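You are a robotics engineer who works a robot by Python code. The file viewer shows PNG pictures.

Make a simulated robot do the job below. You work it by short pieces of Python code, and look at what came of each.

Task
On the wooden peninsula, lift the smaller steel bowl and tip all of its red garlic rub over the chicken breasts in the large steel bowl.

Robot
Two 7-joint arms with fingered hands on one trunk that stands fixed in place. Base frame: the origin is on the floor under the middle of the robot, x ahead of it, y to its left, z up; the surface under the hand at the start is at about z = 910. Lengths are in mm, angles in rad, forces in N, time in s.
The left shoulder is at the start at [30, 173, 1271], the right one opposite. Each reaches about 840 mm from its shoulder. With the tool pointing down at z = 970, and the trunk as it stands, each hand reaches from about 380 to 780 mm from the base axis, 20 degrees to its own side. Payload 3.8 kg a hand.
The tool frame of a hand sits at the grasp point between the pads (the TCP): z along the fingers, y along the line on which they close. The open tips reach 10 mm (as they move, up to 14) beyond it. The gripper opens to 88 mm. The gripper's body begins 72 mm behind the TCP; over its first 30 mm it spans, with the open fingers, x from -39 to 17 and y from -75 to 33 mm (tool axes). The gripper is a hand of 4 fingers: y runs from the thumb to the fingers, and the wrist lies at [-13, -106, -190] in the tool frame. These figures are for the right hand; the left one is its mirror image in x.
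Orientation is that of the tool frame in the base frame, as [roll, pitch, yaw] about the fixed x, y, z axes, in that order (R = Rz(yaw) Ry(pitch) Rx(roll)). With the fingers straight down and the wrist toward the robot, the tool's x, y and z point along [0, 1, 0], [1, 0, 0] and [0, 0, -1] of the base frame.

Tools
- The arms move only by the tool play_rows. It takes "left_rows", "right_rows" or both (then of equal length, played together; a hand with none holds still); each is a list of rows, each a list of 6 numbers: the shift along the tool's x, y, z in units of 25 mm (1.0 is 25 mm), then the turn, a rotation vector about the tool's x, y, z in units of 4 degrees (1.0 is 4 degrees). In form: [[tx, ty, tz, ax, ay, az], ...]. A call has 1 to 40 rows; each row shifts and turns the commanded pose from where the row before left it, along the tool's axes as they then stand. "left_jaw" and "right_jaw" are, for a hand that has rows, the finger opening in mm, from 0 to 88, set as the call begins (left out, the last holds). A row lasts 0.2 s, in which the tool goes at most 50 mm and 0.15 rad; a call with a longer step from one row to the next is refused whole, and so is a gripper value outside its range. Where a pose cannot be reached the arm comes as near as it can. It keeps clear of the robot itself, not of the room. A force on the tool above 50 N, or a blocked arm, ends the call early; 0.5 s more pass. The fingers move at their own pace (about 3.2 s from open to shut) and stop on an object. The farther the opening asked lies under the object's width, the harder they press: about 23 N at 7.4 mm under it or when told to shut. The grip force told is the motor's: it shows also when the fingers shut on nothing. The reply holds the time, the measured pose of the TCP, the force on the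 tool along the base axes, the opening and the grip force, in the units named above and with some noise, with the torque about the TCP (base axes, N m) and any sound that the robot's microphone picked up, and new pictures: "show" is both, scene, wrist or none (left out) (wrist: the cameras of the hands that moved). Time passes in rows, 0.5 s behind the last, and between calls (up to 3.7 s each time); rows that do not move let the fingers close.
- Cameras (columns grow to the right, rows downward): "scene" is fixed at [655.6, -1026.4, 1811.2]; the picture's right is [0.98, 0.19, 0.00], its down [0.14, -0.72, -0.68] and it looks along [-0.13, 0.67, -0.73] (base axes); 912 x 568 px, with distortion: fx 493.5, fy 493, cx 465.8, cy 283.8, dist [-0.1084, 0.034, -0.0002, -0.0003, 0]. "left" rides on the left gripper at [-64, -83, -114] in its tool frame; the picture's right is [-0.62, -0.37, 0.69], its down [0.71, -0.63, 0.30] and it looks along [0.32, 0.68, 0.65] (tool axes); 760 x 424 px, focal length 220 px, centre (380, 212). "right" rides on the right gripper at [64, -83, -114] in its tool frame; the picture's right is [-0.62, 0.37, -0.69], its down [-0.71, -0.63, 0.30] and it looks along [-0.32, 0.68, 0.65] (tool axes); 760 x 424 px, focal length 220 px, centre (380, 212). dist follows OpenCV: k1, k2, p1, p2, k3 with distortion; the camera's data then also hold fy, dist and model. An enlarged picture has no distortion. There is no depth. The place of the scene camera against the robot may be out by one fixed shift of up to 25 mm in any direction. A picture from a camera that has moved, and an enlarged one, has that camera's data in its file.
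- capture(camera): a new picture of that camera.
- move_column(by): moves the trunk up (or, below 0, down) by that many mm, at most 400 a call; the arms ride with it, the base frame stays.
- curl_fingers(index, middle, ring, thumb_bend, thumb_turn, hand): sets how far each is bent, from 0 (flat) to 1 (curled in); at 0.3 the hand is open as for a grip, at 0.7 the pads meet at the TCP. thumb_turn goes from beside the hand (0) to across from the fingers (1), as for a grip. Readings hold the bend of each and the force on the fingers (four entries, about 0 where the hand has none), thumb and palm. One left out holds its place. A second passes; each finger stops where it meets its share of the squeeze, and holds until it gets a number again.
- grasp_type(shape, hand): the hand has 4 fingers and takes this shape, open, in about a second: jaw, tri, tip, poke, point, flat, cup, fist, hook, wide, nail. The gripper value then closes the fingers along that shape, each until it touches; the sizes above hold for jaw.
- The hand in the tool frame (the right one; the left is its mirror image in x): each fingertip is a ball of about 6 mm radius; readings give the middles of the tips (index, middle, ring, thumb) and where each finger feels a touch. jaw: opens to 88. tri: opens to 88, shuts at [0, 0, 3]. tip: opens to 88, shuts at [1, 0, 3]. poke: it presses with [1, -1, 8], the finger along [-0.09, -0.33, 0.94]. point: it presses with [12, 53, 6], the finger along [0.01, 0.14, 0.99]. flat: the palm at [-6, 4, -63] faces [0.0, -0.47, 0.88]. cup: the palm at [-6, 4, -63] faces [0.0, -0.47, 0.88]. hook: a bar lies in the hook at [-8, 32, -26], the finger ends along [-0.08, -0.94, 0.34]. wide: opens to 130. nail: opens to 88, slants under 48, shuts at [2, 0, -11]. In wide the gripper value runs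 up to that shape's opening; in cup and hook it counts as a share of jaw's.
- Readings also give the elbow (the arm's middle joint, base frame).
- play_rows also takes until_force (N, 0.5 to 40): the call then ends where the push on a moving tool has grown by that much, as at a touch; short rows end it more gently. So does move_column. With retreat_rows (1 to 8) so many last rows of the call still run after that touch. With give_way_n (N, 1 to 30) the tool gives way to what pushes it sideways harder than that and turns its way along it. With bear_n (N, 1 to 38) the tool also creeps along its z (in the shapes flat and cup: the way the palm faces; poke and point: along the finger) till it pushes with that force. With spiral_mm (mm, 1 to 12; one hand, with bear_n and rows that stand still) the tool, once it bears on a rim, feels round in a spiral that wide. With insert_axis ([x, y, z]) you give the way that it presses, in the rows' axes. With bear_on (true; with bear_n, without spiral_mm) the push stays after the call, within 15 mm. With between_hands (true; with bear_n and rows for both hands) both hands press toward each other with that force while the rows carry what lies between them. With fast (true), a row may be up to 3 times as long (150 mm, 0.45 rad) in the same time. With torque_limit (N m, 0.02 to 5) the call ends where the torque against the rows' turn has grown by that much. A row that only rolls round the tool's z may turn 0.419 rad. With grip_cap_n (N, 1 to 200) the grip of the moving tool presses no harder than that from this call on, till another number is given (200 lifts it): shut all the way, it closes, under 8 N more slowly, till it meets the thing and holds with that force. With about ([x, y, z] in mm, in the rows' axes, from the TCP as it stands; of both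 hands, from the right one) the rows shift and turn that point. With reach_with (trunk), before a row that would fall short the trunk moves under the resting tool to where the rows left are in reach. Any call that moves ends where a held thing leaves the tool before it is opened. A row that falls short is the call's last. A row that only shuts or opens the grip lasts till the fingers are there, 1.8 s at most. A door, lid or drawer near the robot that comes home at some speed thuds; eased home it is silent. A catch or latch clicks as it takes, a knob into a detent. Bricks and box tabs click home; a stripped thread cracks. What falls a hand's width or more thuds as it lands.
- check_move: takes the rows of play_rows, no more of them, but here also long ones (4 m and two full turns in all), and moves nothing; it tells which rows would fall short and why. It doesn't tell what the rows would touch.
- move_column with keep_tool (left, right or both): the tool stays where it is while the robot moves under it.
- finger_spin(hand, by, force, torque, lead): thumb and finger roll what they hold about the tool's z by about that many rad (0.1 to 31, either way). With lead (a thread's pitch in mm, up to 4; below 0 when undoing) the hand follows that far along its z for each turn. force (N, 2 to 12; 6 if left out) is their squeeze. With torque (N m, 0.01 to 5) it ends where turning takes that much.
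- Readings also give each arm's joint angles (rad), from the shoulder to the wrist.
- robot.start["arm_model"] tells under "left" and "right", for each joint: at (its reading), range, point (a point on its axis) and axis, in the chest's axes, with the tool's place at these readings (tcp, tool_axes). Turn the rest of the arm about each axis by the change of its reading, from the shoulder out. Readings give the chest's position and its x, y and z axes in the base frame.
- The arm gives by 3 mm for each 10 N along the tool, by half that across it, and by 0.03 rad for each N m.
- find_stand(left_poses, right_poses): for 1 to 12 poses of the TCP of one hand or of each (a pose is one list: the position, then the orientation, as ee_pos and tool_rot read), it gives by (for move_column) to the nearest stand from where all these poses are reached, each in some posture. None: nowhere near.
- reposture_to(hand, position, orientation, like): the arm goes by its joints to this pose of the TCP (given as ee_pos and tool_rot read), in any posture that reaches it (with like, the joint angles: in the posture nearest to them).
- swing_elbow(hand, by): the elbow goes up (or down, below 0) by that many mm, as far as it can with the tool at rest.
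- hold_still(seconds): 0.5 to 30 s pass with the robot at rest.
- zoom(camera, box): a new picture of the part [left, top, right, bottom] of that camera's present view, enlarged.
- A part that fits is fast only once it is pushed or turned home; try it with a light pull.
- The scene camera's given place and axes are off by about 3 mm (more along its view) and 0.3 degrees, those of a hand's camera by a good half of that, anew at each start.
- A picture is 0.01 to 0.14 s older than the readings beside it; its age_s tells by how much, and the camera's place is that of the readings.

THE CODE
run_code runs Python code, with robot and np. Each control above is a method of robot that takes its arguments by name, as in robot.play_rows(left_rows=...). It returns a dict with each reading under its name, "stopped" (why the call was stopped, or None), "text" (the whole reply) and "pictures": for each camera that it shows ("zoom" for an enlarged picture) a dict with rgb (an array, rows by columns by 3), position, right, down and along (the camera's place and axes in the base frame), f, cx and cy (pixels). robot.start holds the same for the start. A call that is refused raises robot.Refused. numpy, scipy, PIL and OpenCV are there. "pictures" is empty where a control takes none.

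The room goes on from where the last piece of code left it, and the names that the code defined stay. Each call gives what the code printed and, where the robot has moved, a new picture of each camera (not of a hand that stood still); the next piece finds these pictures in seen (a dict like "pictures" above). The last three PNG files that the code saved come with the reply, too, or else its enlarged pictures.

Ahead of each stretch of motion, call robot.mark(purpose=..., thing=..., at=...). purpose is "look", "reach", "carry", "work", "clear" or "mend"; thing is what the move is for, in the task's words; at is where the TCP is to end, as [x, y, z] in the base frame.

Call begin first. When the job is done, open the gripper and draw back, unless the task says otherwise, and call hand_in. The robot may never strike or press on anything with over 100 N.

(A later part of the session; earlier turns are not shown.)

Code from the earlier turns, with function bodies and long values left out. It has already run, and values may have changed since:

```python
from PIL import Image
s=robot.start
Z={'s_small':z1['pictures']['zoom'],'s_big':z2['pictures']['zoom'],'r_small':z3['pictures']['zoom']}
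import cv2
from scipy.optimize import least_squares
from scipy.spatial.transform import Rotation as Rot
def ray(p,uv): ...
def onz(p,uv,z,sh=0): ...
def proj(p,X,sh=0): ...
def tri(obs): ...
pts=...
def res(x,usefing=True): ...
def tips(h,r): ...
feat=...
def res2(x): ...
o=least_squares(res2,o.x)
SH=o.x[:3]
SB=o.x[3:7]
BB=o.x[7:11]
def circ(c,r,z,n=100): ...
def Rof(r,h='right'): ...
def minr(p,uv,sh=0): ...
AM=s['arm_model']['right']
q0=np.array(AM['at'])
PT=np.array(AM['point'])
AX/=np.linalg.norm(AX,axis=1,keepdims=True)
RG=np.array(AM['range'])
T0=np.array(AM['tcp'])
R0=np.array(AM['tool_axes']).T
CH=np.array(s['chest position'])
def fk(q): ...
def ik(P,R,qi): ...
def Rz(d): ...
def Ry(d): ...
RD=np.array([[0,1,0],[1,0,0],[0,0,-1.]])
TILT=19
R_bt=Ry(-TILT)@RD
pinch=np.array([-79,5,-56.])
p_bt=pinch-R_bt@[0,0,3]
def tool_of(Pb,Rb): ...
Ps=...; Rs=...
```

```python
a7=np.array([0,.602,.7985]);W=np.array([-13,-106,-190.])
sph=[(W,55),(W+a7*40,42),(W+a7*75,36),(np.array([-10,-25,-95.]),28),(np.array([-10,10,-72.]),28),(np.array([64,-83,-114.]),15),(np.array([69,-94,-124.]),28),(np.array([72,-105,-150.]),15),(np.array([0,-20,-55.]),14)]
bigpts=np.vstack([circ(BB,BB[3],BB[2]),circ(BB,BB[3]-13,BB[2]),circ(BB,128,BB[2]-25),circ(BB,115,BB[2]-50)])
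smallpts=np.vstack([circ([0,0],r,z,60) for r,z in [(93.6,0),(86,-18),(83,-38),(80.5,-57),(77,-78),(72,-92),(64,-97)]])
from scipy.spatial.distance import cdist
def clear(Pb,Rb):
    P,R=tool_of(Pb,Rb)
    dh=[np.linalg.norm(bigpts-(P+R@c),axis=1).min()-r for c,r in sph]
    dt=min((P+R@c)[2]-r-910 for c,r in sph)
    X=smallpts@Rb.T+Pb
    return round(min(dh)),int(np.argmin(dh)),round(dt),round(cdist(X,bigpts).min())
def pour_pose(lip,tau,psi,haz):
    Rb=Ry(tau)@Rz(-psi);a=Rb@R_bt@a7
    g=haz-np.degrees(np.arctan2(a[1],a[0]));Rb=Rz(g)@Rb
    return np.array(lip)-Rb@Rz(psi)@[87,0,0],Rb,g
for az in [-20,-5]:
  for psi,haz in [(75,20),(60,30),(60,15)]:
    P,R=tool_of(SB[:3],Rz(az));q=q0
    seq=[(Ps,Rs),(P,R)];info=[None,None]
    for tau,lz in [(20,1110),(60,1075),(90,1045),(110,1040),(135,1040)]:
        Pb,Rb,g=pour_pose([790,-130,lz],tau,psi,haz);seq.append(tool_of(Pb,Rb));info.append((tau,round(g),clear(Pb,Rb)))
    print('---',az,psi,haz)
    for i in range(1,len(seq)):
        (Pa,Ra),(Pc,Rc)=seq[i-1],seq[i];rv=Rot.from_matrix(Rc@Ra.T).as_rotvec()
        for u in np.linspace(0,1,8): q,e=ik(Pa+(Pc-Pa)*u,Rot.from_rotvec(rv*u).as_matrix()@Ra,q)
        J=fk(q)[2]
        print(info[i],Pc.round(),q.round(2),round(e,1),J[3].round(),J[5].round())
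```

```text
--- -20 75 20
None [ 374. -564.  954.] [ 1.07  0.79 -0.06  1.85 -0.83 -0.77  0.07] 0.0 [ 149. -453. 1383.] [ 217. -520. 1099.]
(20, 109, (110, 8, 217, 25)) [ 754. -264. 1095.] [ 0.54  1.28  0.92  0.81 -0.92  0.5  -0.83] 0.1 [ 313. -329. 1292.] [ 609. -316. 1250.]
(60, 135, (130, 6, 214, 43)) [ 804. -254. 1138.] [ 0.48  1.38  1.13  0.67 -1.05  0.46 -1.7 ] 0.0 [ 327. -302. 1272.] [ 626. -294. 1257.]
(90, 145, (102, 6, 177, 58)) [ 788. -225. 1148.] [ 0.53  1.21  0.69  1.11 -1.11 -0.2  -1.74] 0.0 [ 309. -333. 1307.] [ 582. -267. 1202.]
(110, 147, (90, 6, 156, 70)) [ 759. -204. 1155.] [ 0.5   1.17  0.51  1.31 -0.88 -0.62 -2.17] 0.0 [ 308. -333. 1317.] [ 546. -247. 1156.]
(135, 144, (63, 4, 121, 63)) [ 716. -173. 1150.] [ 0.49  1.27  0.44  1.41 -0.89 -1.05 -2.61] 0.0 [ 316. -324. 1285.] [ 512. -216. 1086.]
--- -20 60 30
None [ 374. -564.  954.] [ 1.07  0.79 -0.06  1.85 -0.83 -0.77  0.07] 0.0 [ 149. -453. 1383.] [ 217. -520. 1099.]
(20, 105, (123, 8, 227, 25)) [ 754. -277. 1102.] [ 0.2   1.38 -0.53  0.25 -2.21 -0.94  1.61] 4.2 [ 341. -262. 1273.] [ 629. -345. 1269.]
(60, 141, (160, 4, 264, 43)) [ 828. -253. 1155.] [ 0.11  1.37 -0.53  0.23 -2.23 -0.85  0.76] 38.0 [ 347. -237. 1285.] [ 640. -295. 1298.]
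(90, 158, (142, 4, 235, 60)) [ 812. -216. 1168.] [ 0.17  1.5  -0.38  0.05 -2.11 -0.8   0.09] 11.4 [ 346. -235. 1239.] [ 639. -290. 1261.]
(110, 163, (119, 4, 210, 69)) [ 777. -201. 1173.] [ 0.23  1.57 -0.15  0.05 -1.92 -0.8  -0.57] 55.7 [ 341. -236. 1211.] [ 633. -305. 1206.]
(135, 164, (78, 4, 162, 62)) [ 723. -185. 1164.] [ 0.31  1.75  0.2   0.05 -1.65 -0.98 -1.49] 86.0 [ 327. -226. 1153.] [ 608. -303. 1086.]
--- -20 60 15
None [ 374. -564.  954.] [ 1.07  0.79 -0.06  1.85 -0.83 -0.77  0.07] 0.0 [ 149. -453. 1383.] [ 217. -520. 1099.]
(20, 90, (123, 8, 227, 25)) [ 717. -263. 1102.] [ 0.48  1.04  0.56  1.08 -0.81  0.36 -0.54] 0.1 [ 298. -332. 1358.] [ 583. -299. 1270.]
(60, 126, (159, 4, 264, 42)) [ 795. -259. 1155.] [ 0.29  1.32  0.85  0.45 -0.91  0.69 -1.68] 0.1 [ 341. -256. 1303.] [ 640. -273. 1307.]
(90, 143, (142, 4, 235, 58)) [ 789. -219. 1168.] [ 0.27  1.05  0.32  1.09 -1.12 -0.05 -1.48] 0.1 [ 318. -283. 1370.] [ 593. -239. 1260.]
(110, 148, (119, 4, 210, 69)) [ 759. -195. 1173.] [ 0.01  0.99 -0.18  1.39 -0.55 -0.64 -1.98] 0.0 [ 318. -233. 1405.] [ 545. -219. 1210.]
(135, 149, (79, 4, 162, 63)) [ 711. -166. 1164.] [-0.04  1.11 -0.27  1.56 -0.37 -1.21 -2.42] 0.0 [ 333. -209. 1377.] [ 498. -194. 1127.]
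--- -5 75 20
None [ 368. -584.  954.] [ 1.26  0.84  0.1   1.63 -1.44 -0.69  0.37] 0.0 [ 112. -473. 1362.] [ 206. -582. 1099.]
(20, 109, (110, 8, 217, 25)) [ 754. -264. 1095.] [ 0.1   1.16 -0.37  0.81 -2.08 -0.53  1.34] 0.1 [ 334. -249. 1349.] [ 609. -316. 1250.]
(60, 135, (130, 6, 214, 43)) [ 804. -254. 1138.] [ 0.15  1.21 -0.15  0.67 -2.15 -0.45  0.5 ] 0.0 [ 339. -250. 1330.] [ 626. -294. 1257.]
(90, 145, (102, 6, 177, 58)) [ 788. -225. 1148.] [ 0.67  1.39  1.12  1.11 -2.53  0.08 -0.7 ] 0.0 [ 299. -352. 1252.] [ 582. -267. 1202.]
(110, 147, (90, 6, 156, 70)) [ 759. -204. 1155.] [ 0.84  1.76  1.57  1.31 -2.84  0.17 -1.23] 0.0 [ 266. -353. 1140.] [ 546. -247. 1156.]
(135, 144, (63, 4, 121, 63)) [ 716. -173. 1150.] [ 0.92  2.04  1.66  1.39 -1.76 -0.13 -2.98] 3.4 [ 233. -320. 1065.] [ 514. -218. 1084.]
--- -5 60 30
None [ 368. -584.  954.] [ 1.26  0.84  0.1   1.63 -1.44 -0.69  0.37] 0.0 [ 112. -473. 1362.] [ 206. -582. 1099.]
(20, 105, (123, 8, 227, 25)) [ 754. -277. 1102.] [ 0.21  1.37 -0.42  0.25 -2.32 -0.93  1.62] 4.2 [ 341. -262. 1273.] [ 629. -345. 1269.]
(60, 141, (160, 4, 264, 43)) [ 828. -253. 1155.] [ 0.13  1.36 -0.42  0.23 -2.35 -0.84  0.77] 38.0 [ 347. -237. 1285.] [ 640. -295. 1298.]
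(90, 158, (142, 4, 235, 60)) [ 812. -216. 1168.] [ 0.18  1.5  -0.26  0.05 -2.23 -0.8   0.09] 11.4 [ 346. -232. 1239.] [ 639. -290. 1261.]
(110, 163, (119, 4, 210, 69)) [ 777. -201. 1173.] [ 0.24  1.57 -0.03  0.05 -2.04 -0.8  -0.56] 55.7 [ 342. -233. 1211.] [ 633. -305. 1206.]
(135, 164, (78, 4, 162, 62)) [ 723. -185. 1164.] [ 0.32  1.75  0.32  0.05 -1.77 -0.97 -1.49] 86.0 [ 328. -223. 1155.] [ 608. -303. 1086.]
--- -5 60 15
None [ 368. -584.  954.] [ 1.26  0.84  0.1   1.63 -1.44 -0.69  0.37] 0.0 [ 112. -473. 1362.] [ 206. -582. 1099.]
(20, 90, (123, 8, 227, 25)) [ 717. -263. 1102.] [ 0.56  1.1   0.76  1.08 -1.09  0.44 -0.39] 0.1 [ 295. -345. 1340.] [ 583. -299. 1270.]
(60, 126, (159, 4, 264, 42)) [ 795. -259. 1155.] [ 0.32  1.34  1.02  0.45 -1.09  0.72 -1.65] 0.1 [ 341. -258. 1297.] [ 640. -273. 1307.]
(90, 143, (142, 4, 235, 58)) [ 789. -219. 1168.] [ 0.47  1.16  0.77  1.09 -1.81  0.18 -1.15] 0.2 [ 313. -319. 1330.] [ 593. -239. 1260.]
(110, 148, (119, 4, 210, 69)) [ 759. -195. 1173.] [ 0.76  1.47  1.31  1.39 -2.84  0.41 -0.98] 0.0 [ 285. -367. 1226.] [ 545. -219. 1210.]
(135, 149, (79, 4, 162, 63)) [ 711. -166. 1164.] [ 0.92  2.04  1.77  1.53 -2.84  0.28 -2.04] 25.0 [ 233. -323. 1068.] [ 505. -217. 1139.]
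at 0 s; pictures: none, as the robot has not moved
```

```python
def rows_of(seq):
    out=[]
    for (Pa,Ra),(Pc,Rc) in zip(seq[:-1],seq[1:]):
        out.append([float(v) for v in np.r_[Ra.T@(Pc-Pa)/25,np.degrees(Rot.from_matrix(Ra.T@Rc).as_rotvec())/4]])
    return out
def pp(lip,tau,psi,g):
    Rb=Rz(g)@Ry(tau)@Rz(-psi)
    return np.array(lip)-Rb@Rz(psi)@[87,0,0],Rb
for az in [-35,-20]:
  for psi,g0,g1 in [(80,105,125),(80,100,140),(90,110,125),(70,100,130)]:
    P,R=tool_of(SB[:3],Rz(az));q=q0
    seq=[(Ps,Rs),(P+[0,0,90],R),(P,R),(P+[0,0,90],R)];info=[None]*4
    for tau,ly,lz in [(10,-190,1135),(35,-150,1090),(60,-135,1055),(90,-130,1025),(110,-130,1020),(135,-130,1025)]:
        Pb,Rb=pp([788,ly,lz],tau,psi,g0+(g1-g0)*tau/135);seq.append(tool_of(Pb,Rb));info.append((tau,clear(Pb,Rb)))
    print('---',az,psi,g0,g1)
    for i in range(1,len(seq)):
        (Pa,Ra),(Pc,Rc)=seq[i-1],seq[i];rv=Rot.from_matrix(Rc@Ra.T).as_rotvec()
        for u in np.linspace(0,1,8): q,e=ik(Pa+(Pc-Pa)*u,Rot.from_rotvec(rv*u).as_matrix()@Ra,q)
        J=fk(q)[2]
        if i>3:print(info[i],Pc.round(),q.round(2),round(e,1),J[3].round(),J[5].round())
    c=robot.check_move(right_rows=rows_of(seq));print(c['text'])
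print(c.keys())
```

```text
38  1.32 -0.88  1.36 -0.06 -0.81 -1.14] 0.0 [ 334. -107. 1357.] [ 543. -198. 1162.]
(110, (67, 6, 118, 56)) [ 741. -197. 1128.] [-0.42  1.46 -0.96  1.41  0.08 -1.12 -1.38] 0.0 [ 335.  -81. 1322.] [ 524. -192. 1117.]
(135, (42, 4, 92, 51)) [ 714. -172. 1130.] [-0.38  1.64 -1.05  1.35  0.2  -1.5  -1.64] 0.0 [ 338.  -76. 1262.] [ 512. -208. 1057.]
right hand would fall short: row 7, 8, 9 (row 7: joint 5 at its end (1 is at the shoulder); short by 20.0 mm and 0.314 rad; another posture of the arm reaches the last pose; with reach_with the robot looks for a place from which the rows are in reach)
right fingertips at the last pose, as now bent (base frame): [[742.0, -136.0, 1113.0], [737.0, -127.0, 1123.0], [729.0, -119.0, 1131.0], [689.0, -211.0, 1150.0]]
--- -35 90 110 125
(10, (123, 8, 218, 27)) [ 746. -303. 1097.] [ 0.6   1.19  0.76  0.91 -0.74  0.33 -0.63] 0.1 [ 298. -351. 1309.] [ 590. -349. 1242.]
(35, (100, 8, 187, 16)) [ 754. -272. 1093.] [ 0.13  1.05 -0.13  1.15 -0.55 -0.2  -0.48] 0.0 [ 323. -258. 1378.] [ 577. -271. 1220.]
(60, (71, 6, 145, 22)) [ 756. -249. 1099.] [-0.22  1.18 -0.62  1.3  -0.07 -0.56 -0.85] 0.0 [ 335. -163. 1377.] [ 557. -215. 1183.]
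(90, (49, 6, 100, 41)) [ 745. -216. 1107.] [-0.39  1.4  -0.83  1.37  0.25 -0.95 -1.24] 0.0 [ 337.  -93. 1333.] [ 533. -171. 1120.]
(110, (47, 5, 83, 57)) [ 732. -191. 1115.] [-0.43  1.55 -0.91  1.35  0.38 -1.19 -1.46] 0.0 [ 334.  -67. 1294.] [ 520. -159. 1077.]
(135, (27, 3, 62, 52)) [ 711. -159. 1121.] [-0.42  1.73 -1.01  1.26  0.48 -1.45 -1.73] 0.0 [ 329.  -56. 1238.] [ 514. -161. 1027.]
every row is in reach
right fingertips at the last pose, as now bent (base frame): [[745.0, -127.0, 1109.0], [741.0, -118.0, 1119.0], [733.0, -109.0, 1127.0], [679.0, -196.0, 1135.0]]
--- -35 70 100 130
(10, (140, 8, 225, 27)) [ 738. -321. 1102.] [ 0.61  1.33  1.1   0.6  -0.79  0.73 -1.01] 0.2 [ 307. -341. 1274.] [ 602. -392. 1256.]
(35, (126, 8, 230, 16)) [ 752. -288. 1109.] [ 0.52  1.18  0.78  0.91 -1.09  0.44 -0.77] 0.0 [ 308. -331. 1320.] [ 602. -306. 1267.]
(60, (124, 8, 211, 22)) [ 757. -258. 1123.] [ 0.31  1.05  0.4   1.15 -2.02  0.29  0.1 ] 0.1 [ 315. -293. 1368.] [ 585. -232. 1254.]
(90, (101, 6, 176, 41)) [ 748. -214. 1135.] [ 0.32  1.11  0.49  1.38 -2.84  0.72  0.37] 0.3 [ 321. -289. 1352.] [ 548. -163. 1202.]
(110, (86, 4, 154, 57)) [ 732. -184. 1141.] [-0.64  1.53 -1.14  1.48 -2.84  0.79  1.74] 0.0 [ 306.  -15. 1327.] [ 520. -136. 1155.]
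(135, (53, 4, 120, 52)) [ 703. -149. 1140.] [-0.68  1.79 -1.23  1.5  -2.55  1.11  1.47] 0.0 [ 292.   15. 1254.] [ 494. -129. 1085.]
right hand would fall short: row 8, 9 (row 8: joint 5 at its end (1 is at the shoulder); short by 32.0 mm and 0.332 rad; another posture of the arm reaches the last pose; with reach_with the robot looks for a place from which the rows are in reach)
right fingertips at the last pose, as now bent (base frame): [[739.0, -125.0, 1117.0], [738.0, -114.0, 1127.0], [733.0, -103.0, 1134.0], [670.0, -178.0, 1165.0]]
--- -20 80 105 125
(10, (132, 8, 221, 27)) [ 741. -312. 1099.] [ 0.2   1.13 -0.34  0.8  -2.04 -0.59  1.45] 0.1 [ 326. -280. 1346.] [ 594. -371. 1249.]
(35, (113, 8, 208, 16)) [ 751. -280. 1101.] [ 0.2   1.03 -0.    1.07 -2.02 -0.08  0.83] 0.1 [ 318. -276. 1377.] [ 586. -287. 1244.]
(60, (100, 6, 177, 22)) [ 753. -253. 1112.] [ 0.37  1.08  0.46  1.26 -2.67  0.44  0.77] 0.0 [ 313. -304. 1355.] [ 567. -221. 1219.]
(90, (73, 6, 137, 41)) [ 743. -215. 1121.] [-0.52  1.43 -1.    1.39 -2.84  0.71  1.94] 10.5 [ 322.  -55. 1341.] [ 538. -152. 1156.]
(110, (66, 6, 118, 57)) [ 729. -186. 1128.] [-0.65  1.72 -1.26  1.44 -2.64  0.88  1.91] 0.0 [3.020e+02 1.000e+00 1.273e+03] [ 516. -139. 1117.]
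(135, (42, 4, 92, 52)) [ 705. -151. 1130.] [-0.65  1.94 -1.35  1.4  -2.36  1.12  1.58] 0.0 [ 287.   12. 1206.] [ 501. -134. 1057.]
right hand would fall short: row 7, 8, 9 (row 7: joint 5 at its end (1 is at the shoulder); short by 24.0 mm and 0.297 rad; another posture of the arm reaches the last pose; with reach_with the robot looks for a place from which the rows are in reach)
right fingertips at the last pose, as now bent (base frame): [[742.0, -124.0, 1113.0], [740.0, -114.0, 1123.0], [734.0, -104.0, 1131.0], [671.0, -182.0, 1150.0]]
--- -20 80 100 140
(10, (131, 8, 221, 27)) [ 734. -309. 1099.] [ 0.68  1.22  0.97  0.94 -1.02  0.44 -0.53] 0.1 [ 288. -367. 1296.] [ 584. -358. 1249.]
(35, (113, 8, 208, 16)) [ 751. -280. 1101.] [ 0.43  1.08  0.48  1.07 -1.41  0.16 -0.14] 0.1 [ 308. -320. 1348.] [ 587. -288. 1244.]
(60, (101, 6, 177, 22)) [ 761. -255. 1112.] [ 0.53  1.18  0.77  1.21 -2.58  0.42  0.37] 0.0 [ 307. -334. 1316.] [ 573. -235. 1219.]
(90, (74, 6, 137, 42)) [ 756. -220. 1121.] [ 0.74  2.04  2.    1.34 -2.84  0.59 -1.32] 26.8 [ 269. -291. 1086.] [ 548. -224. 1171.]
(110, (67, 6, 118, 56)) [ 741. -197. 1128.] [ 0.83  2.04  1.85  1.37 -2.84  0.3  -1.56] 38.5 [ 250. -308. 1076.] [ 534. -229. 1134.]
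(135, (42, 4, 92, 51)) [ 714. -172. 1130.] [ 0.91  1.99  1.51  1.34 -1.75 -0.32 -2.89] 0.0 [ 237. -325. 1073.] [ 512. -208. 1057.]
right hand would fall short: row 7, 8, 9 (row 7: joint 5 at its end (1 is at the shoulder); short by 20.0 mm and 0.314 rad; another posture of the arm reaches the last pose; with reach_with the robot looks for a place from which the rows are in reach)
right fingertips at the last pose, as now bent (base frame): [[742.0, -136.0, 1113.0], [737.0, -127.0, 1123.0], [729.0, -119.0, 1131.0], [689.0, -211.0, 1150.0]]
--- -20 90 110 125
(10, (123, 8, 218, 27)) [ 746. -303. 1097.] [ 0.64  1.23  0.9   0.91 -0.97  0.37 -0.51] 0.1 [ 295. -357. 1296.] [ 590. -349. 1242.]
(35, (100, 8, 187, 16)) [ 754. -272. 1093.] [ 0.07  1.06 -0.23  1.15 -0.67 -0.23 -0.29] 0.0 [ 325. -246. 1380.] [ 577. -271. 1220.]
(60, (71, 6, 145, 22)) [ 756. -249. 1099.] [-0.28  1.23 -0.75  1.3  -0.1  -0.57 -0.7 ] 0.0 [ 336. -143. 1371.] [ 557. -215. 1183.]
(90, (49, 6, 100, 41)) [ 745. -216. 1107.] [-0.45  1.48 -0.97  1.37  0.3  -0.92 -1.11] 0.0 [ 332.  -70. 1318.] [ 533. -171. 1120.]
(110, (47, 5, 83, 57)) [ 732. -191. 1115.] [-0.49  1.64 -1.05  1.35  0.47 -1.14 -1.35] 0.0 [ 326.  -45. 1276.] [ 520. -159. 1077.]
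(135, (27, 3, 62, 52)) [ 711. -159. 1121.] [-0.46  1.82 -1.15  1.26  0.6  -1.39 -1.64] 0.0 [ 320.  -39. 1220.] [ 514. -161. 1027.]
right hand would fall short: row 7 (row 7: the arm would meet the other arm; short by 22.0 mm and 0.332 rad; another posture of the arm reaches the last pose; with reach_with the robot looks for a place from which the rows are in reach)
right fingertips at the last pose, as now bent (base frame): [[745.0, -127.0, 1109.0], [741.0, -118.0, 1119.0], [733.0, -109.0, 1127.0], [679.0, -196.0, 1134.0]]
--- -20 70 100 130
(10, (140, 8, 225, 27)) [ 738. -321. 1102.] [ 0.25  1.2  -0.36  0.6  -2.14 -0.77  1.55] 0.2 [ 328. -287. 1321.] [ 602. -392. 1256.]
(35, (126, 8, 230, 16)) [ 752. -288. 1109.] [ 0.07  1.09 -0.36  0.91 -2.21 -0.39  1.2 ] 0.0 [ 328. -245. 1372.] [ 602. -306. 1267.]
(60, (124, 8, 211, 22)) [ 757. -258. 1123.] [ 0.07  1.01 -0.07  1.15 -2.4   0.09  0.82] 0.0 [ 320. -244. 1394.] [ 585. -232. 1254.]
(90, (101, 6, 176, 41)) [ 748. -214. 1135.] [ 0.16  1.05  0.22  1.38 -2.84  0.67  0.62] 0.6 [ 324. -255. 1378.] [ 548. -162. 1202.]
(110, (86, 4, 154, 57)) [ 732. -184. 1141.] [-0.64  1.53 -1.14  1.48 -2.84  0.79  1.74] 0.0 [ 306.  -15. 1327.] [ 520. -136. 1155.]
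(135, (53, 4, 120, 52)) [ 703. -149. 1140.] [-0.68  1.79 -1.23  1.5  -2.55  1.11  1.47] 0.0 [ 292.   15. 1254.] [ 494. -129. 1085.]
right hand would fall short: row 8, 9 (row 8: joint 5 at its end (1 is at the shoulder); short by 32.0 mm and 0.332 rad; another posture of the arm reaches the last pose; with reach_with the robot looks for a place from which the rows are in reach)
right fingertips at the last pose, as now bent (base frame): [[739.0, -125.0, 1117.0], [738.0, -114.0, 1127.0], [733.0, -103.0, 1134.0], [670.0, -178.0, 1165.0]]
dict_keys(['stopped', 'text', 'right hand would fall short', 'right fingertips at the last pose, as now bent (base frame)', 'pictures'])
at 0 s; pictures: scene
```

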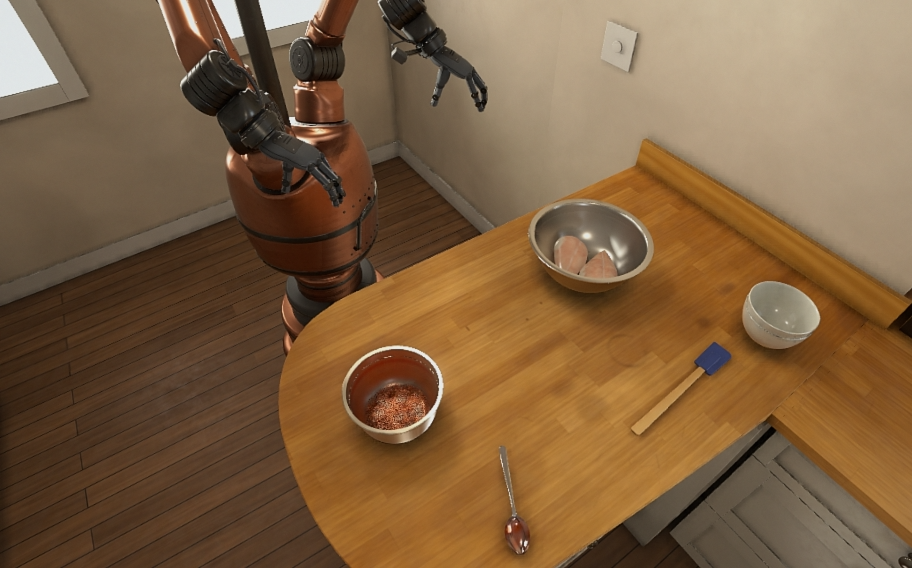

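```python
def interp(a,b,n):
    rv=Rot.from_matrix(b[1]@a[1].T).as_rotvec()
    return [(a[0]+(b[0]-a[0])*u,Rot.from_rotvec(rv*u).as_matrix()@a[1]) for u in np.linspace(0,1,n+1)[1:]]
for az in [-45,-30]:
  for psi in [75,82,90]:
   for haz in [12,20,28]:
    P,R=tool_of(SB[:3],Rz(az))
    seq=[(Ps,Rs)];seq+=interp(seq[-1],(P+[0,0,90],R),5);seq+=[(P,R),(P+[0,0,90],R)];cl=[]
    for tau,lx,ly,lz,n in [(15,700,-270,1125,8),(40,765,-170,1095,5),(65,785,-135,1055,4),(90,788,-130,1028,4),(110,788,-130,1020,3),(138,788,-130,1025,4)]:
        Pb,Rb,g=pour_pose([lx,ly,lz],tau,psi,haz);seq+=interp(seq[-1],tool_of(Pb,Rb),n);cl.append(clear(Pb,Rb))
    q=q0;Q=[]
    for a in seq[1:]:
        q,e=ik(*a,q);Q.append(q)
    Q=np.array(Q)[7:]
    c=robot.check_move(right_rows=rows_of(seq));print(az,psi,haz,np.min(cl,0),'q4min %.2f q5 %.2f %.2f q6max %.2f q7min %.2f'%(Q[:,3].min(),Q[:,4].min(),Q[:,4].max(),Q[:,5].max(),Q[:,6].min()),c['text'].split('\n')[0][:150])
```

```text
-45 75 12 [43  4 97 19] q4min 1.02 q5 -2.84 -0.09 q6max 0.43 q7min -2.98 every row is in reach
-45 75 20 [43  4 97 20] q4min 0.74 q5 -2.84 -0.12 q6max 0.16 q7min -2.98 every row is in reach
-45 75 28 [43  4 97 21] q4min 0.05 q5 -2.18 -0.15 q6max -0.40 q7min -1.70 right hand would fall short: row 20, 21, 22, 23 (row 20: the arm is stretched; short by 28.0 mm and 0.105 rad; another posture of the arm reaches the 
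-45 82 12 [35  4 78 20] q4min 1.06 q5 -1.82 -0.05 q6max -0.18 q7min -2.16 every row is in reach
-45 82 20 [35  4 78 21] q4min 0.79 q5 -2.00 -0.11 q6max -0.30 q7min -2.46 every row is in reach
-45 82 28 [35  4 78 22] q4min 0.05 q5 -2.10 -0.14 q6max -0.42 q7min -1.72 right hand would fall short: row 20 (row 20: the arm is stretched; short by 11.0 mm and 0.035 rad; another posture of the arm reaches the last pose; w
-45 90 12 [23  3 55 20] q4min 1.08 q5 -1.68 -0.06 q6max -0.27 q7min -2.14 every row is in reach
-45 90 20 [24  3 55 21] q4min 0.82 q5 -1.86 -0.11 q6max -0.38 q7min -2.37 every row is in reach
-45 90 28 [24  3 55 23] q4min 0.05 q5 -2.01 -0.14 q6max -0.44 q7min -1.72 right hand would fall short: row 20 (row 20: the arm is stretched; short by 7.0 mm and 0.017 rad; another posture of the arm reaches the last pose; wi
-30 75 12 [43  4 97 19] q4min 1.02 q5 -2.84 -0.57 q6max 0.43 q7min -2.98 every row is in reach
-30 75 20 [43  4 97 20] q4min 0.74 q5 -2.84 -0.60 q6max 0.16 q7min -2.98 every row is in reach
-30 75 28 [43  4 97 21] q4min 0.05 q5 -2.23 -0.63 q6max -0.46 q7min -1.70 right hand would fall short: row 20, 21, 22, 23 (row 20: the arm is stretched; short by 27.0 mm and 0.105 rad; another posture of the arm reaches the 
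-30 82 12 [35  4 78 20] q4min 1.06 q5 -2.84 -0.56 q6max 0.35 q7min -2.98 every row is in reach
-30 82 20 [35  4 78 21] q4min 0.79 q5 -2.04 -0.60 q6max -0.22 q7min -2.53 every row is in reach
-30 82 28 [35  4 78 22] q4min 0.05 q5 -2.16 -0.63 q6max -0.47 q7min -1.72 right hand would fall short: row 20 (row 20: the arm is stretched; short by 15.0 mm and 0.052 rad; another posture of the arm reaches the last pose; w
-30 90 12 [23  3 55 20] q4min 1.08 q5 -1.71 -0.09 q6max -0.25 q7min -2.16 every row is in reach
-30 90 20 [24  3 55 21] q4min 0.82 q5 -1.90 -0.59 q6max -0.35 q7min -2.42 every row is in reach
-30 90 28 [24  3 55 23] q4min 0.05 q5 -2.07 -0.62 q6max -0.48 q7min -1.73 every row is in reach
at 0 s; pictures: scene
```

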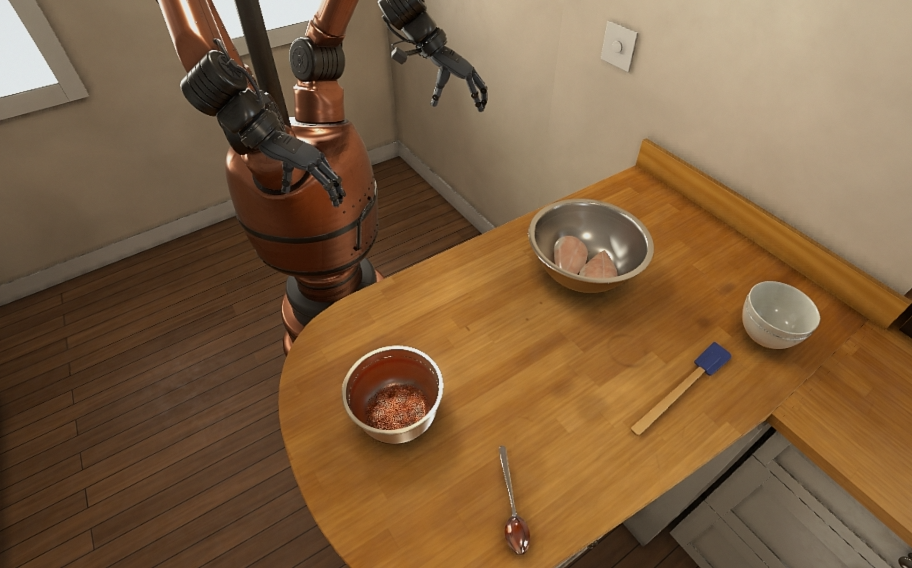

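```python
from scipy.interpolate import PchipInterpolator,CubicSpline
from scipy.spatial.transform import RotationSpline
def cur(r): return np.array(r['right_ee_pos'],float),Rof(r)
def timed(dense,vmax,wmax,ramp=3):
    # resample a dense pose list with eased ends; vmax mm/row, wmax rad/row
    d=[max(np.linalg.norm(b[0]-a[0])/vmax,Rot.from_matrix(a[1].T@b[1]).magnitude()/wmax) for a,b in zip(dense[:-1],dense[1:])]
    S=np.r_[0,np.cumsum(d)];n=int(np.ceil(S[-1]+ramp))
    v=np.minimum(1,np.minimum(np.arange(n)+.5,n-np.arange(n)-.5)/ramp);u=np.cumsum(v)/v.sum()*S[-1]
    out=[dense[0]]
    for x in u:
        i=min(max(np.searchsorted(S,x)-1,0),len(d)-1);f=min(1,(x-S[i])/max(d[i],1e-9));a,b=dense[i],dense[i+1]
        out.append((a[0]+(b[0]-a[0])*f,a[1]@Rot.from_rotvec(Rot.from_matrix(a[1].T@b[1]).as_rotvec()*f).as_matrix()))
    return out
def bez(Ps_,u):
    P=[np.array(p,float) for p in Ps_]
    while len(P)>1:P=[a+(b-a)*u for a,b in zip(P[:-1],P[1:])]
    return P[0]
def slerp(Ra,Rb,u): return Ra@Rot.from_rotvec(Rot.from_matrix(Ra.T@Rb).as_rotvec()*u).as_matrix()
def ss(u): u=np.clip(u,0,1);return u*u*(3-2*u)
AZ=-35;PG,RGr=tool_of(SB[:3],Rz(AZ));up=Rz(AZ)@np.array([-.14,0,1]);PP=PG+80*up
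dense=[(bez([Ps,PP+130*up,PP],u),slerp(Rs,RGr,ss(u/.9))) for u in np.linspace(0,1,100)]
seq=timed(dense,40,.11);rows=rows_of(seq);print(len(rows),PP)
c=robot.check_move(right_rows=rows);print(c['text'])
if c['text'].startswith('every'):
    robot.mark(purpose='reach',thing='smaller steel bowl',at=PG.round(1).tolist())
    r=robot.play_rows(right_rows=rows,right_jaw=48);print(r['text'])
```

```text
12 [ 375.44727345 -539.49712165 1033.94348781]
every row is in reach
right fingertips at the last pose, as now bent (base frame): [[417.0, -562.0, 1049.0], [410.0, -574.0, 1048.0], [401.0, -585.0, 1051.0], [337.0, -512.0, 1018.0]]
time: 3.0
left_ee_pos: [468.9, -93.3, 1309.7]
left_tool_rot: [-3.141, 0.001, 1.571]
left_ft_force: [0.7, 0.4, 0.8]
left_wrist_torque: [0.01, 0.0, -0.03]
left_finger_gap: 87.5
left_gripper_force: 0.0
left_shape: jaw
left_bend: [0.3, 0.3, 0.3, 0.3, 0.97]
left_finger forces: [0.1, 0.0, 0.1, 0.0, 0.0, 0.0]
left_fingertips: [[-5.3, 49.5, 1.5], [9.6, 49.7, 3.8], [23.4, 49.7, 0.4], [0.1, -49.7, 0.3]]
left_joint angles: [-0.457, 0.553, 0.428, 1.632, 2.035, -1.051, -1.838]
left_elbow: [199.6, 166.3, 1546.2]
right_ee_pos: [373.8, -540.7, 1032.2]
right_tool_rot: [2.812, -0.005, 0.964]
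right_ft_force: [0.2, 0.0, -0.8]
right_wrist_torque: [0.01, -0.01, 0.01]
right_finger_gap: 47.6
right_gripper_force: 0.1
right_shape: jaw
right_bend: [0.48, 0.48, 0.48, 0.49, 1.0]
right_finger forces: [0.0, 0.0, 0.0, 0.1, 0.1, 0.0]
right_fingertips: [[5.1, 29.2, 3.3], [-8.4, 30.0, 2.8], [-22.8, 31.5, 0.0], [0.3, -31.1, 2.2]]
right_joint angles: [0.885, 0.539, -0.103, 2.129, -0.339, -0.754, -0.082]
right_elbow: [149.9, -406.5, 1461.2]
right joints allow a turn about the tool's z of: [6.109, -4.712]
trunk travel left (down, up): [-278.0, 312.0]
chest position: [-0.9, -0.4, 1270.2]
chest axes: [[1.0, 0.0, -0.0002], [0.0, 1.0, 0.0001], [0.0002, -0.0001, 1.0]]
at 3 s; pictures: scene, right
```

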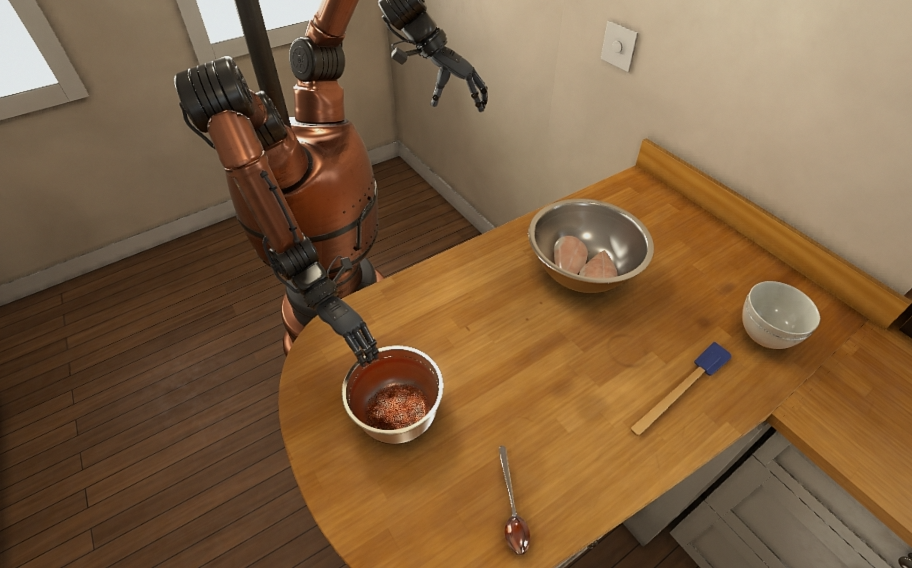

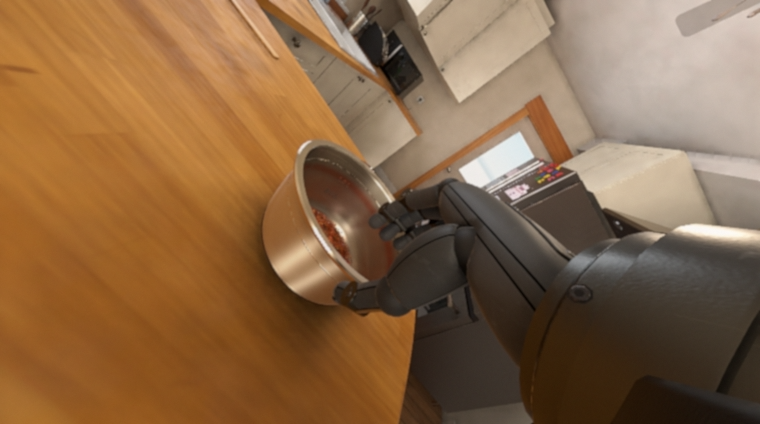

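```python
def overlay(p,Pb,Rb,name,sh=0,extra=None):
    im=p['rgb'].copy()
    for r_,z,col in [(93.6,0,(0,255,0)),(86.6,0,(0,255,255)),(73,-92,(0,0,255))]:
        for u in proj(p,circ([0,0],r_,z)@Rb.T+Pb,sh): cv2.circle(im,tuple(int(round(a)) for a in u),1,col,-1)
    if extra is not None:
        for u in proj(p,extra,sh): cv2.circle(im,tuple(int(round(a)) for a in u),3,(255,0,0),-1)
    Image.fromarray(im).save(name)
a=robot.zoom(camera='right',box=[240,125,460,325]);Z['r2']=a['pictures']['zoom']
Z['s2']=robot.zoom(camera='scene',box=[300,290,470,455])['pictures']['zoom']
print(a['text'][:600])
overlay(Z['r2'],SB[:3],np.eye(3),'a.png',0,tips('right',r));overlay(Z['s2'],SB[:3],np.eye(3),'b.png',SH,tips('right',r))
```

```text
2.12 times; it has an f, cx and cy of its own
at 3 s; pictures: a.png, b.png
```

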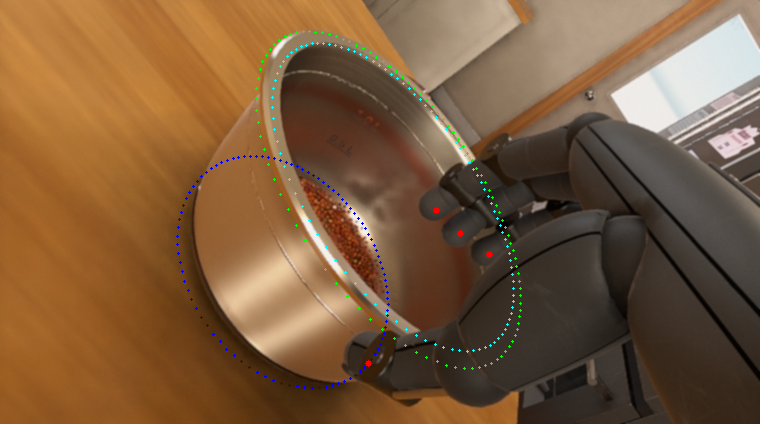

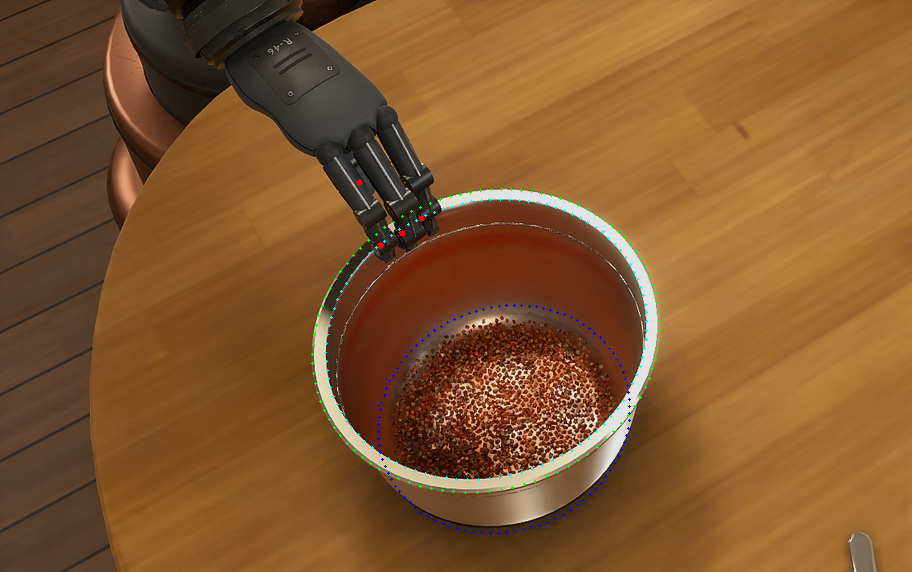

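```python
out2=[(262,85),(270,50),(290,32),(320,33),(365,55),(410,90),(450,130),(262,120),(275,170),(300,222),(335,275),(375,320)]
in2=[(281,85),(287,57),(310,44),(350,56),(400,93),(283,130),(300,180),(330,235),(365,285),(410,325)]
def pxd(p,uv,X,sh=0):
    U=proj(p,X,sh);D=cdist(np.array(uv,float),U);i=D.argmin(1)
    t=U[(i+1)%len(U)]-U[i-1];t/=np.linalg.norm(t,axis=1,keepdims=True)+1e-9
    e=np.array(uv)-U[i]
    return (e[:,0]*t[:,1]-e[:,1]*t[:,0])*np.linalg.norm(X[i]-p['position'],axis=1)/p['f']
def f3(x):
    C=circ(x,x[3],x[2],720);sh=SH+x[4:7]
    return np.r_[pxd(Z['r2'],out2,circ(x,x[3],x[2]-1.5,720)),pxd(Z['r2'],in2,circ(x,x[3]-7,x[2],720)),.5*pxd(Z['r_small'],pts['r_small'],C),.7*pxd(Z['s_small'],pts['s_small'],C,sh),x[4:7]/2]
o3=least_squares(f3,np.r_[SB,0,0,0],diff_step=1e-5);print(o3.x.round(1),o3.fun.round(1))
```

```text
[ 4.4850e+02 -5.9730e+02  1.0069e+03  9.2800e+01  6.0000e-01 -0.0000e+00
 -2.3000e+00] [ 1.2 -1.2 -2.9 -1.3  1.5  1.6 -0.7  1.   1.   1.2  0.9  0.1  1.3 -1.3
 -0.8  3.4  6.2  1.5  1.9  1.9  0.6  0.2 -0.5 -1.1 -1.1 -1.  -1.3 -1.5
 -0.9 -0.2 -0.   0.4  0.3 -0.3 -0.7 -0.6 -0.5 -0.6 -0.4 -0.5 -0.4  0.4
 -0.1 -0.6 -1.  -0.7 -0.2 -0.2 -0.5  0.2  0.3 -0.  -1.1]
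at 3 s; pictures: none, as the robot has not moved
```

```python
SB=o3.x[:4].copy();PG,RGr=tool_of(SB[:3],Rz(AZ))
seq=timed([(PP,RGr)]+interp((PP,RGr),(PG,RGr),20),15,.1,2)
robot.mark(purpose='reach',thing='smaller steel bowl',at=PG.round(1).tolist())
r=robot.play_rows(right_rows=rows_of(seq),right_jaw=30,until_force=4)
def show(r): print('\n'.join(l for l in r['text'].split('\n') if not l.startswith(('left','chest axes','trunk'))), '\nstopped',r['stopped'])
show(r);print(PG)
Z['r3']=robot.zoom(camera='right',box=[240,100,500,340])['pictures']['zoom']
Z['s3']=robot.zoom(camera='scene',box=[300,290,470,455])['pictures']['zoom']
overlay(Z['r3'],SB[:3],np.eye(3),'a.png',0,tips('right',r));overlay(Z['s3'],SB[:3],np.eye(3),'b.png',SH,tips('right',r))
```

```text
time: 6.8
right_ee_pos: [386.2, -547.7, 954.2]
right_tool_rot: [2.812, -0.005, 0.964]
right_ft_force: [-0.4, 0.2, -0.2]
right_wrist_torque: [0.01, 0.02, -0.02]
right_finger_gap: 31.4
right_gripper_force: 0.0
right_shape: jaw
right_bend: [0.56, 0.56, 0.56, 0.55, 1.0]
right_finger forces: [0.0, 0.0, 0.1, 0.1, 0.1, 0.0]
right_fingertips: [[5.0, 21.0, 3.5], [-9.0, 20.3, 3.1], [-23.0, 21.0, -0.2], [-0.2, -21.6, 2.9]]
right_joint angles: [0.908, 0.789, -0.108, 1.976, -0.332, -0.853, -0.091]
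right_elbow: [183.9, -430.6, 1391.5]
right joints allow a turn about the tool's z of: [6.109, -5.585]
chest position: [-0.8, -0.5, 1270.2] 
stopped None
[ 385.86830613 -547.28175918  953.7674489 ]
at 7 s; pictures: scene, right, a.png, b.png
```

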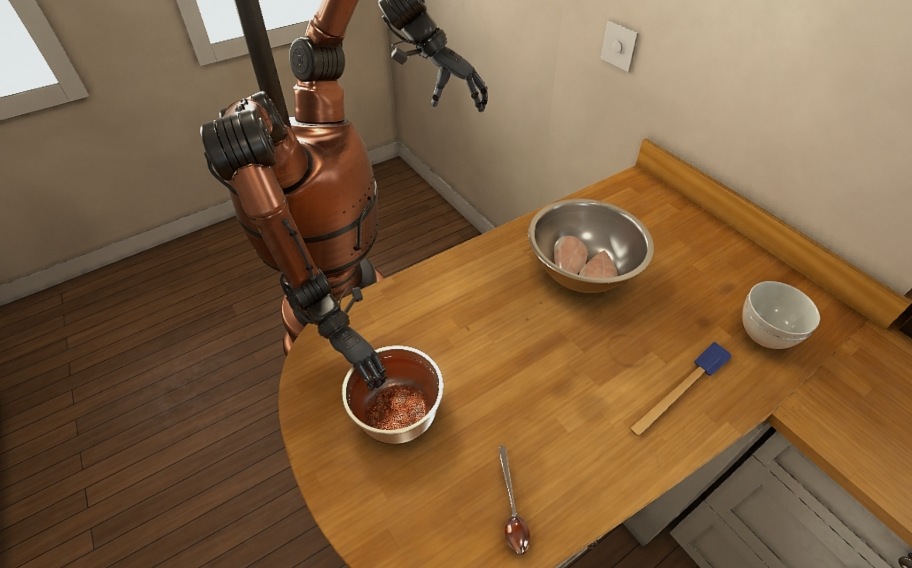

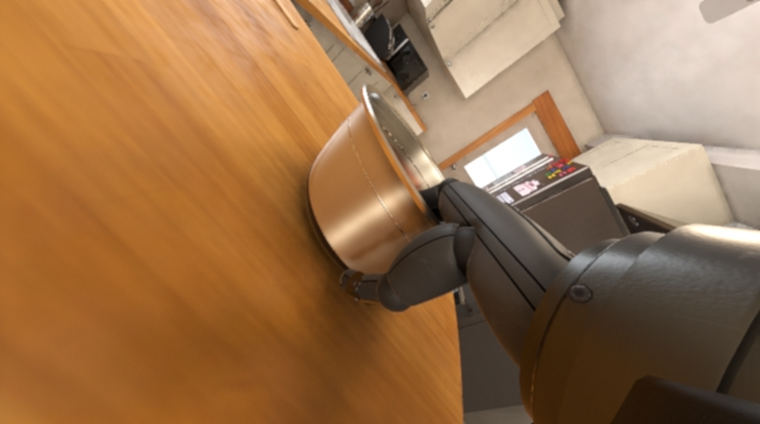

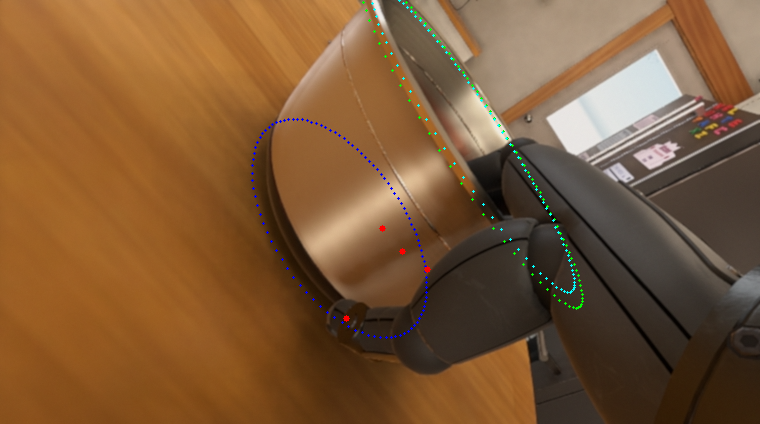

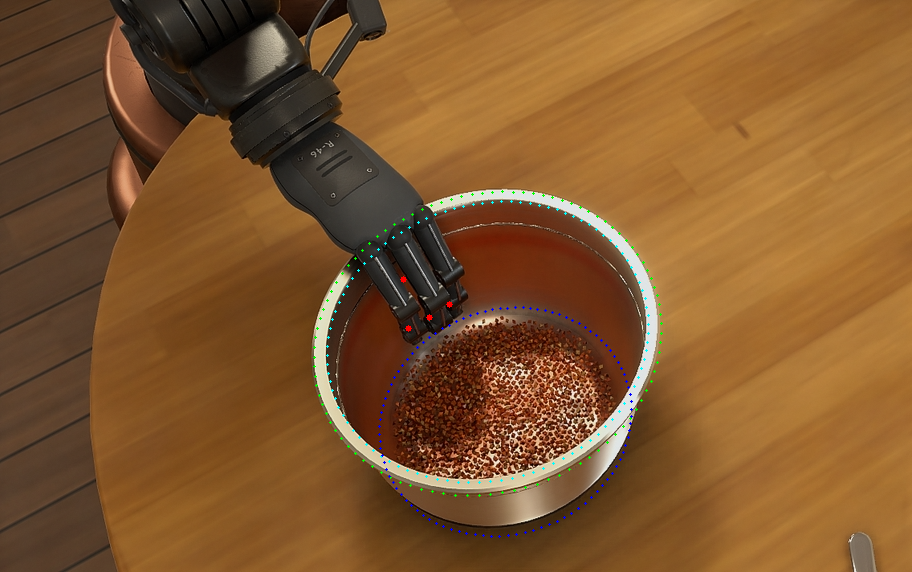

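```python
robot.mark(purpose='reach',thing='smaller steel bowl',at=PG.round(1).tolist())
r=robot.play_rows(right_rows=[[0]*6]*3,right_jaw=0);show(r)
Z['r4']=robot.zoom(camera='right',box=[240,70,500,340])['pictures']['zoom']
Z['s4']=robot.zoom(camera='scene',box=[300,290,470,455])['pictures']['zoom']
overlay(Z['r4'],SB[:3],np.eye(3),'a.png',0,tips('right',r));overlay(Z['s4'],SB[:3],np.eye(3),'b.png',SH,tips('right',r))
```

```text
time: 9.6
right_ee_pos: [387.6, -547.2, 954.7]
right_tool_rot: [2.811, -0.006, 0.966]
right_ft_force: [0.0, -0.2, -0.1]
right_mean force: [0.5, -0.1, 0.09]
right_wrist_torque: [0.02, 0.01, 0.04]
right_finger_gap: 2.1
right_gripper_force: 22.9
right_shape: jaw
right_bend: [0.71, 0.71, 0.71, 0.65, 1.0]
right_finger forces: [9.3, 6.3, 1.4, 0.1, 18.2, 0.1]
right_fingertips: [[3.8, 1.4, 2.6], [-8.2, 1.9, 3.1], [-21.3, 5.5, -1.5], [1.0, -8.3, 1.3]]
right_touch: [[4.0, -0.2, 2.3], [-7.6, -1.1, 2.6], [-24.2, 1.6, -2.0], [0.6, -4.0, 0.7]]
right_joint angles: [0.908, 0.791, -0.108, 1.976, -0.333, -0.853, -0.093]
right_elbow: [183.9, -430.6, 1391.5]
right joints allow a turn about the tool's z of: [6.109, -5.585]
chest position: [-0.8, -0.5, 1270.2] 
stopped None
at 10 s; pictures: scene, right, a.png, b.png
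```

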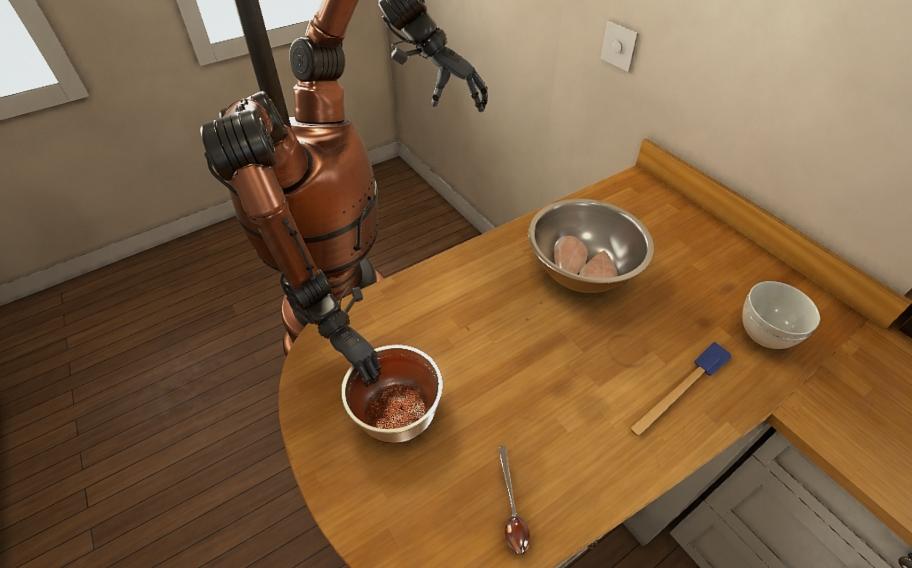

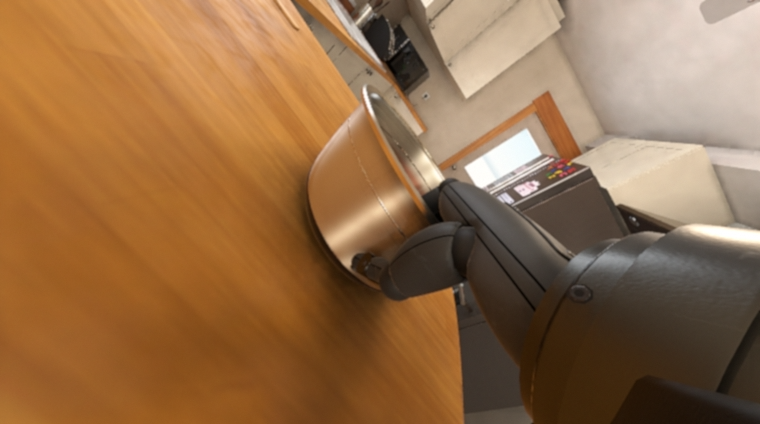

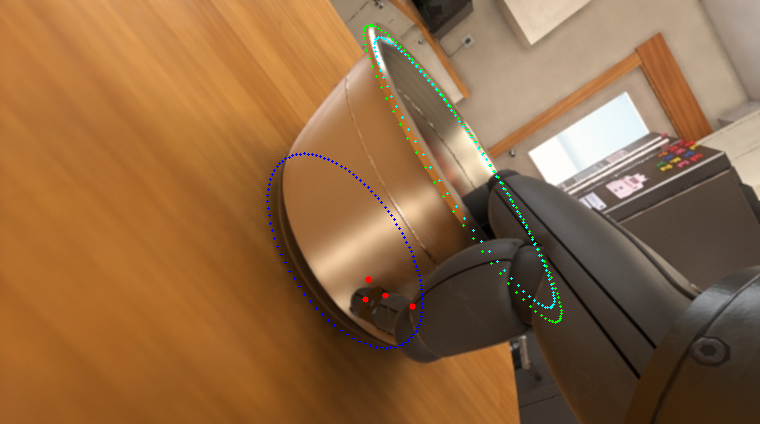

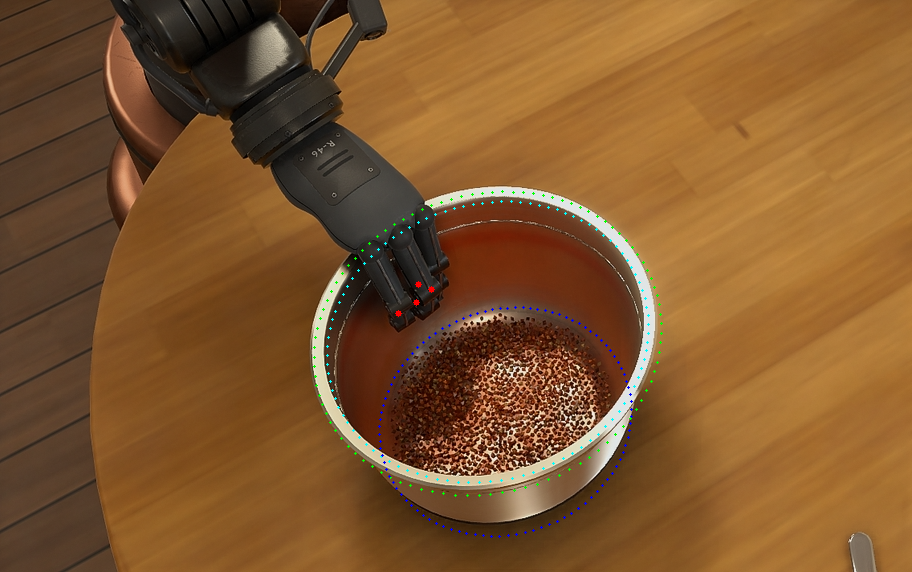

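```python
r_grip=r
PL=PG+[0,0,50]
seq=timed([(PG,RGr)]+interp((PG,RGr),(PL,RGr),20),11,.1,2)
robot.mark(purpose='carry',thing='smaller steel bowl',at=PL.round(1).tolist())
r=robot.play_rows(right_rows=rows_of(seq));show(r);CMD=seq[-1]
Z['r5']=robot.zoom(camera='right',box=[240,70,500,340])['pictures']['zoom']
Z['s5']=robot.zoom(camera='scene',box=[300,280,470,445])['pictures']['zoom']
overlay(Z['r5'],SB[:3]+[0,0,50],np.eye(3),'a.png',0,tips('right',r));overlay(Z['s5'],SB[:3]+[0,0,50],np.eye(3),'b.png',SH,tips('right',r))
```

```text
time: 11.5
right_ee_pos: [387.3, -548.1, 1005.1]
right_tool_rot: [2.813, -0.004, 0.964]
right_ft_force: [-0.8, 0.0, -3.3]
right_wrist_torque: [0.14, 0.17, -0.04]
right_finger_gap: 2.0
right_gripper_force: 23.0
right_shape: jaw
right_bend: [0.71, 0.71, 0.71, 0.65, 1.0]
right_finger forces: [11.9, 5.9, 0.7, 0.0, 19.0, 0.1]
right_fingertips: [[3.8, 1.4, 2.6], [-8.2, 1.9, 3.1], [-23.0, 4.3, -1.3], [1.0, -8.3, 1.3]]
right_touch: [[3.7, -1.0, 0.9], [-8.6, -2.4, 2.0], [-23.5, 0.1, -1.7], [0.8, -5.7, 2.7]]
right_joint angles: [0.88, 0.635, -0.11, 2.053, -0.326, -0.771, -0.084]
right_elbow: [168.3, -418.3, 1435.8]
right joints allow a turn about the tool's z of: [6.109, -5.585]
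chest position: [-0.6, -0.9, 1270.2] 
stopped None
at 11 s; pictures: scene, right, a.png, b.png
```

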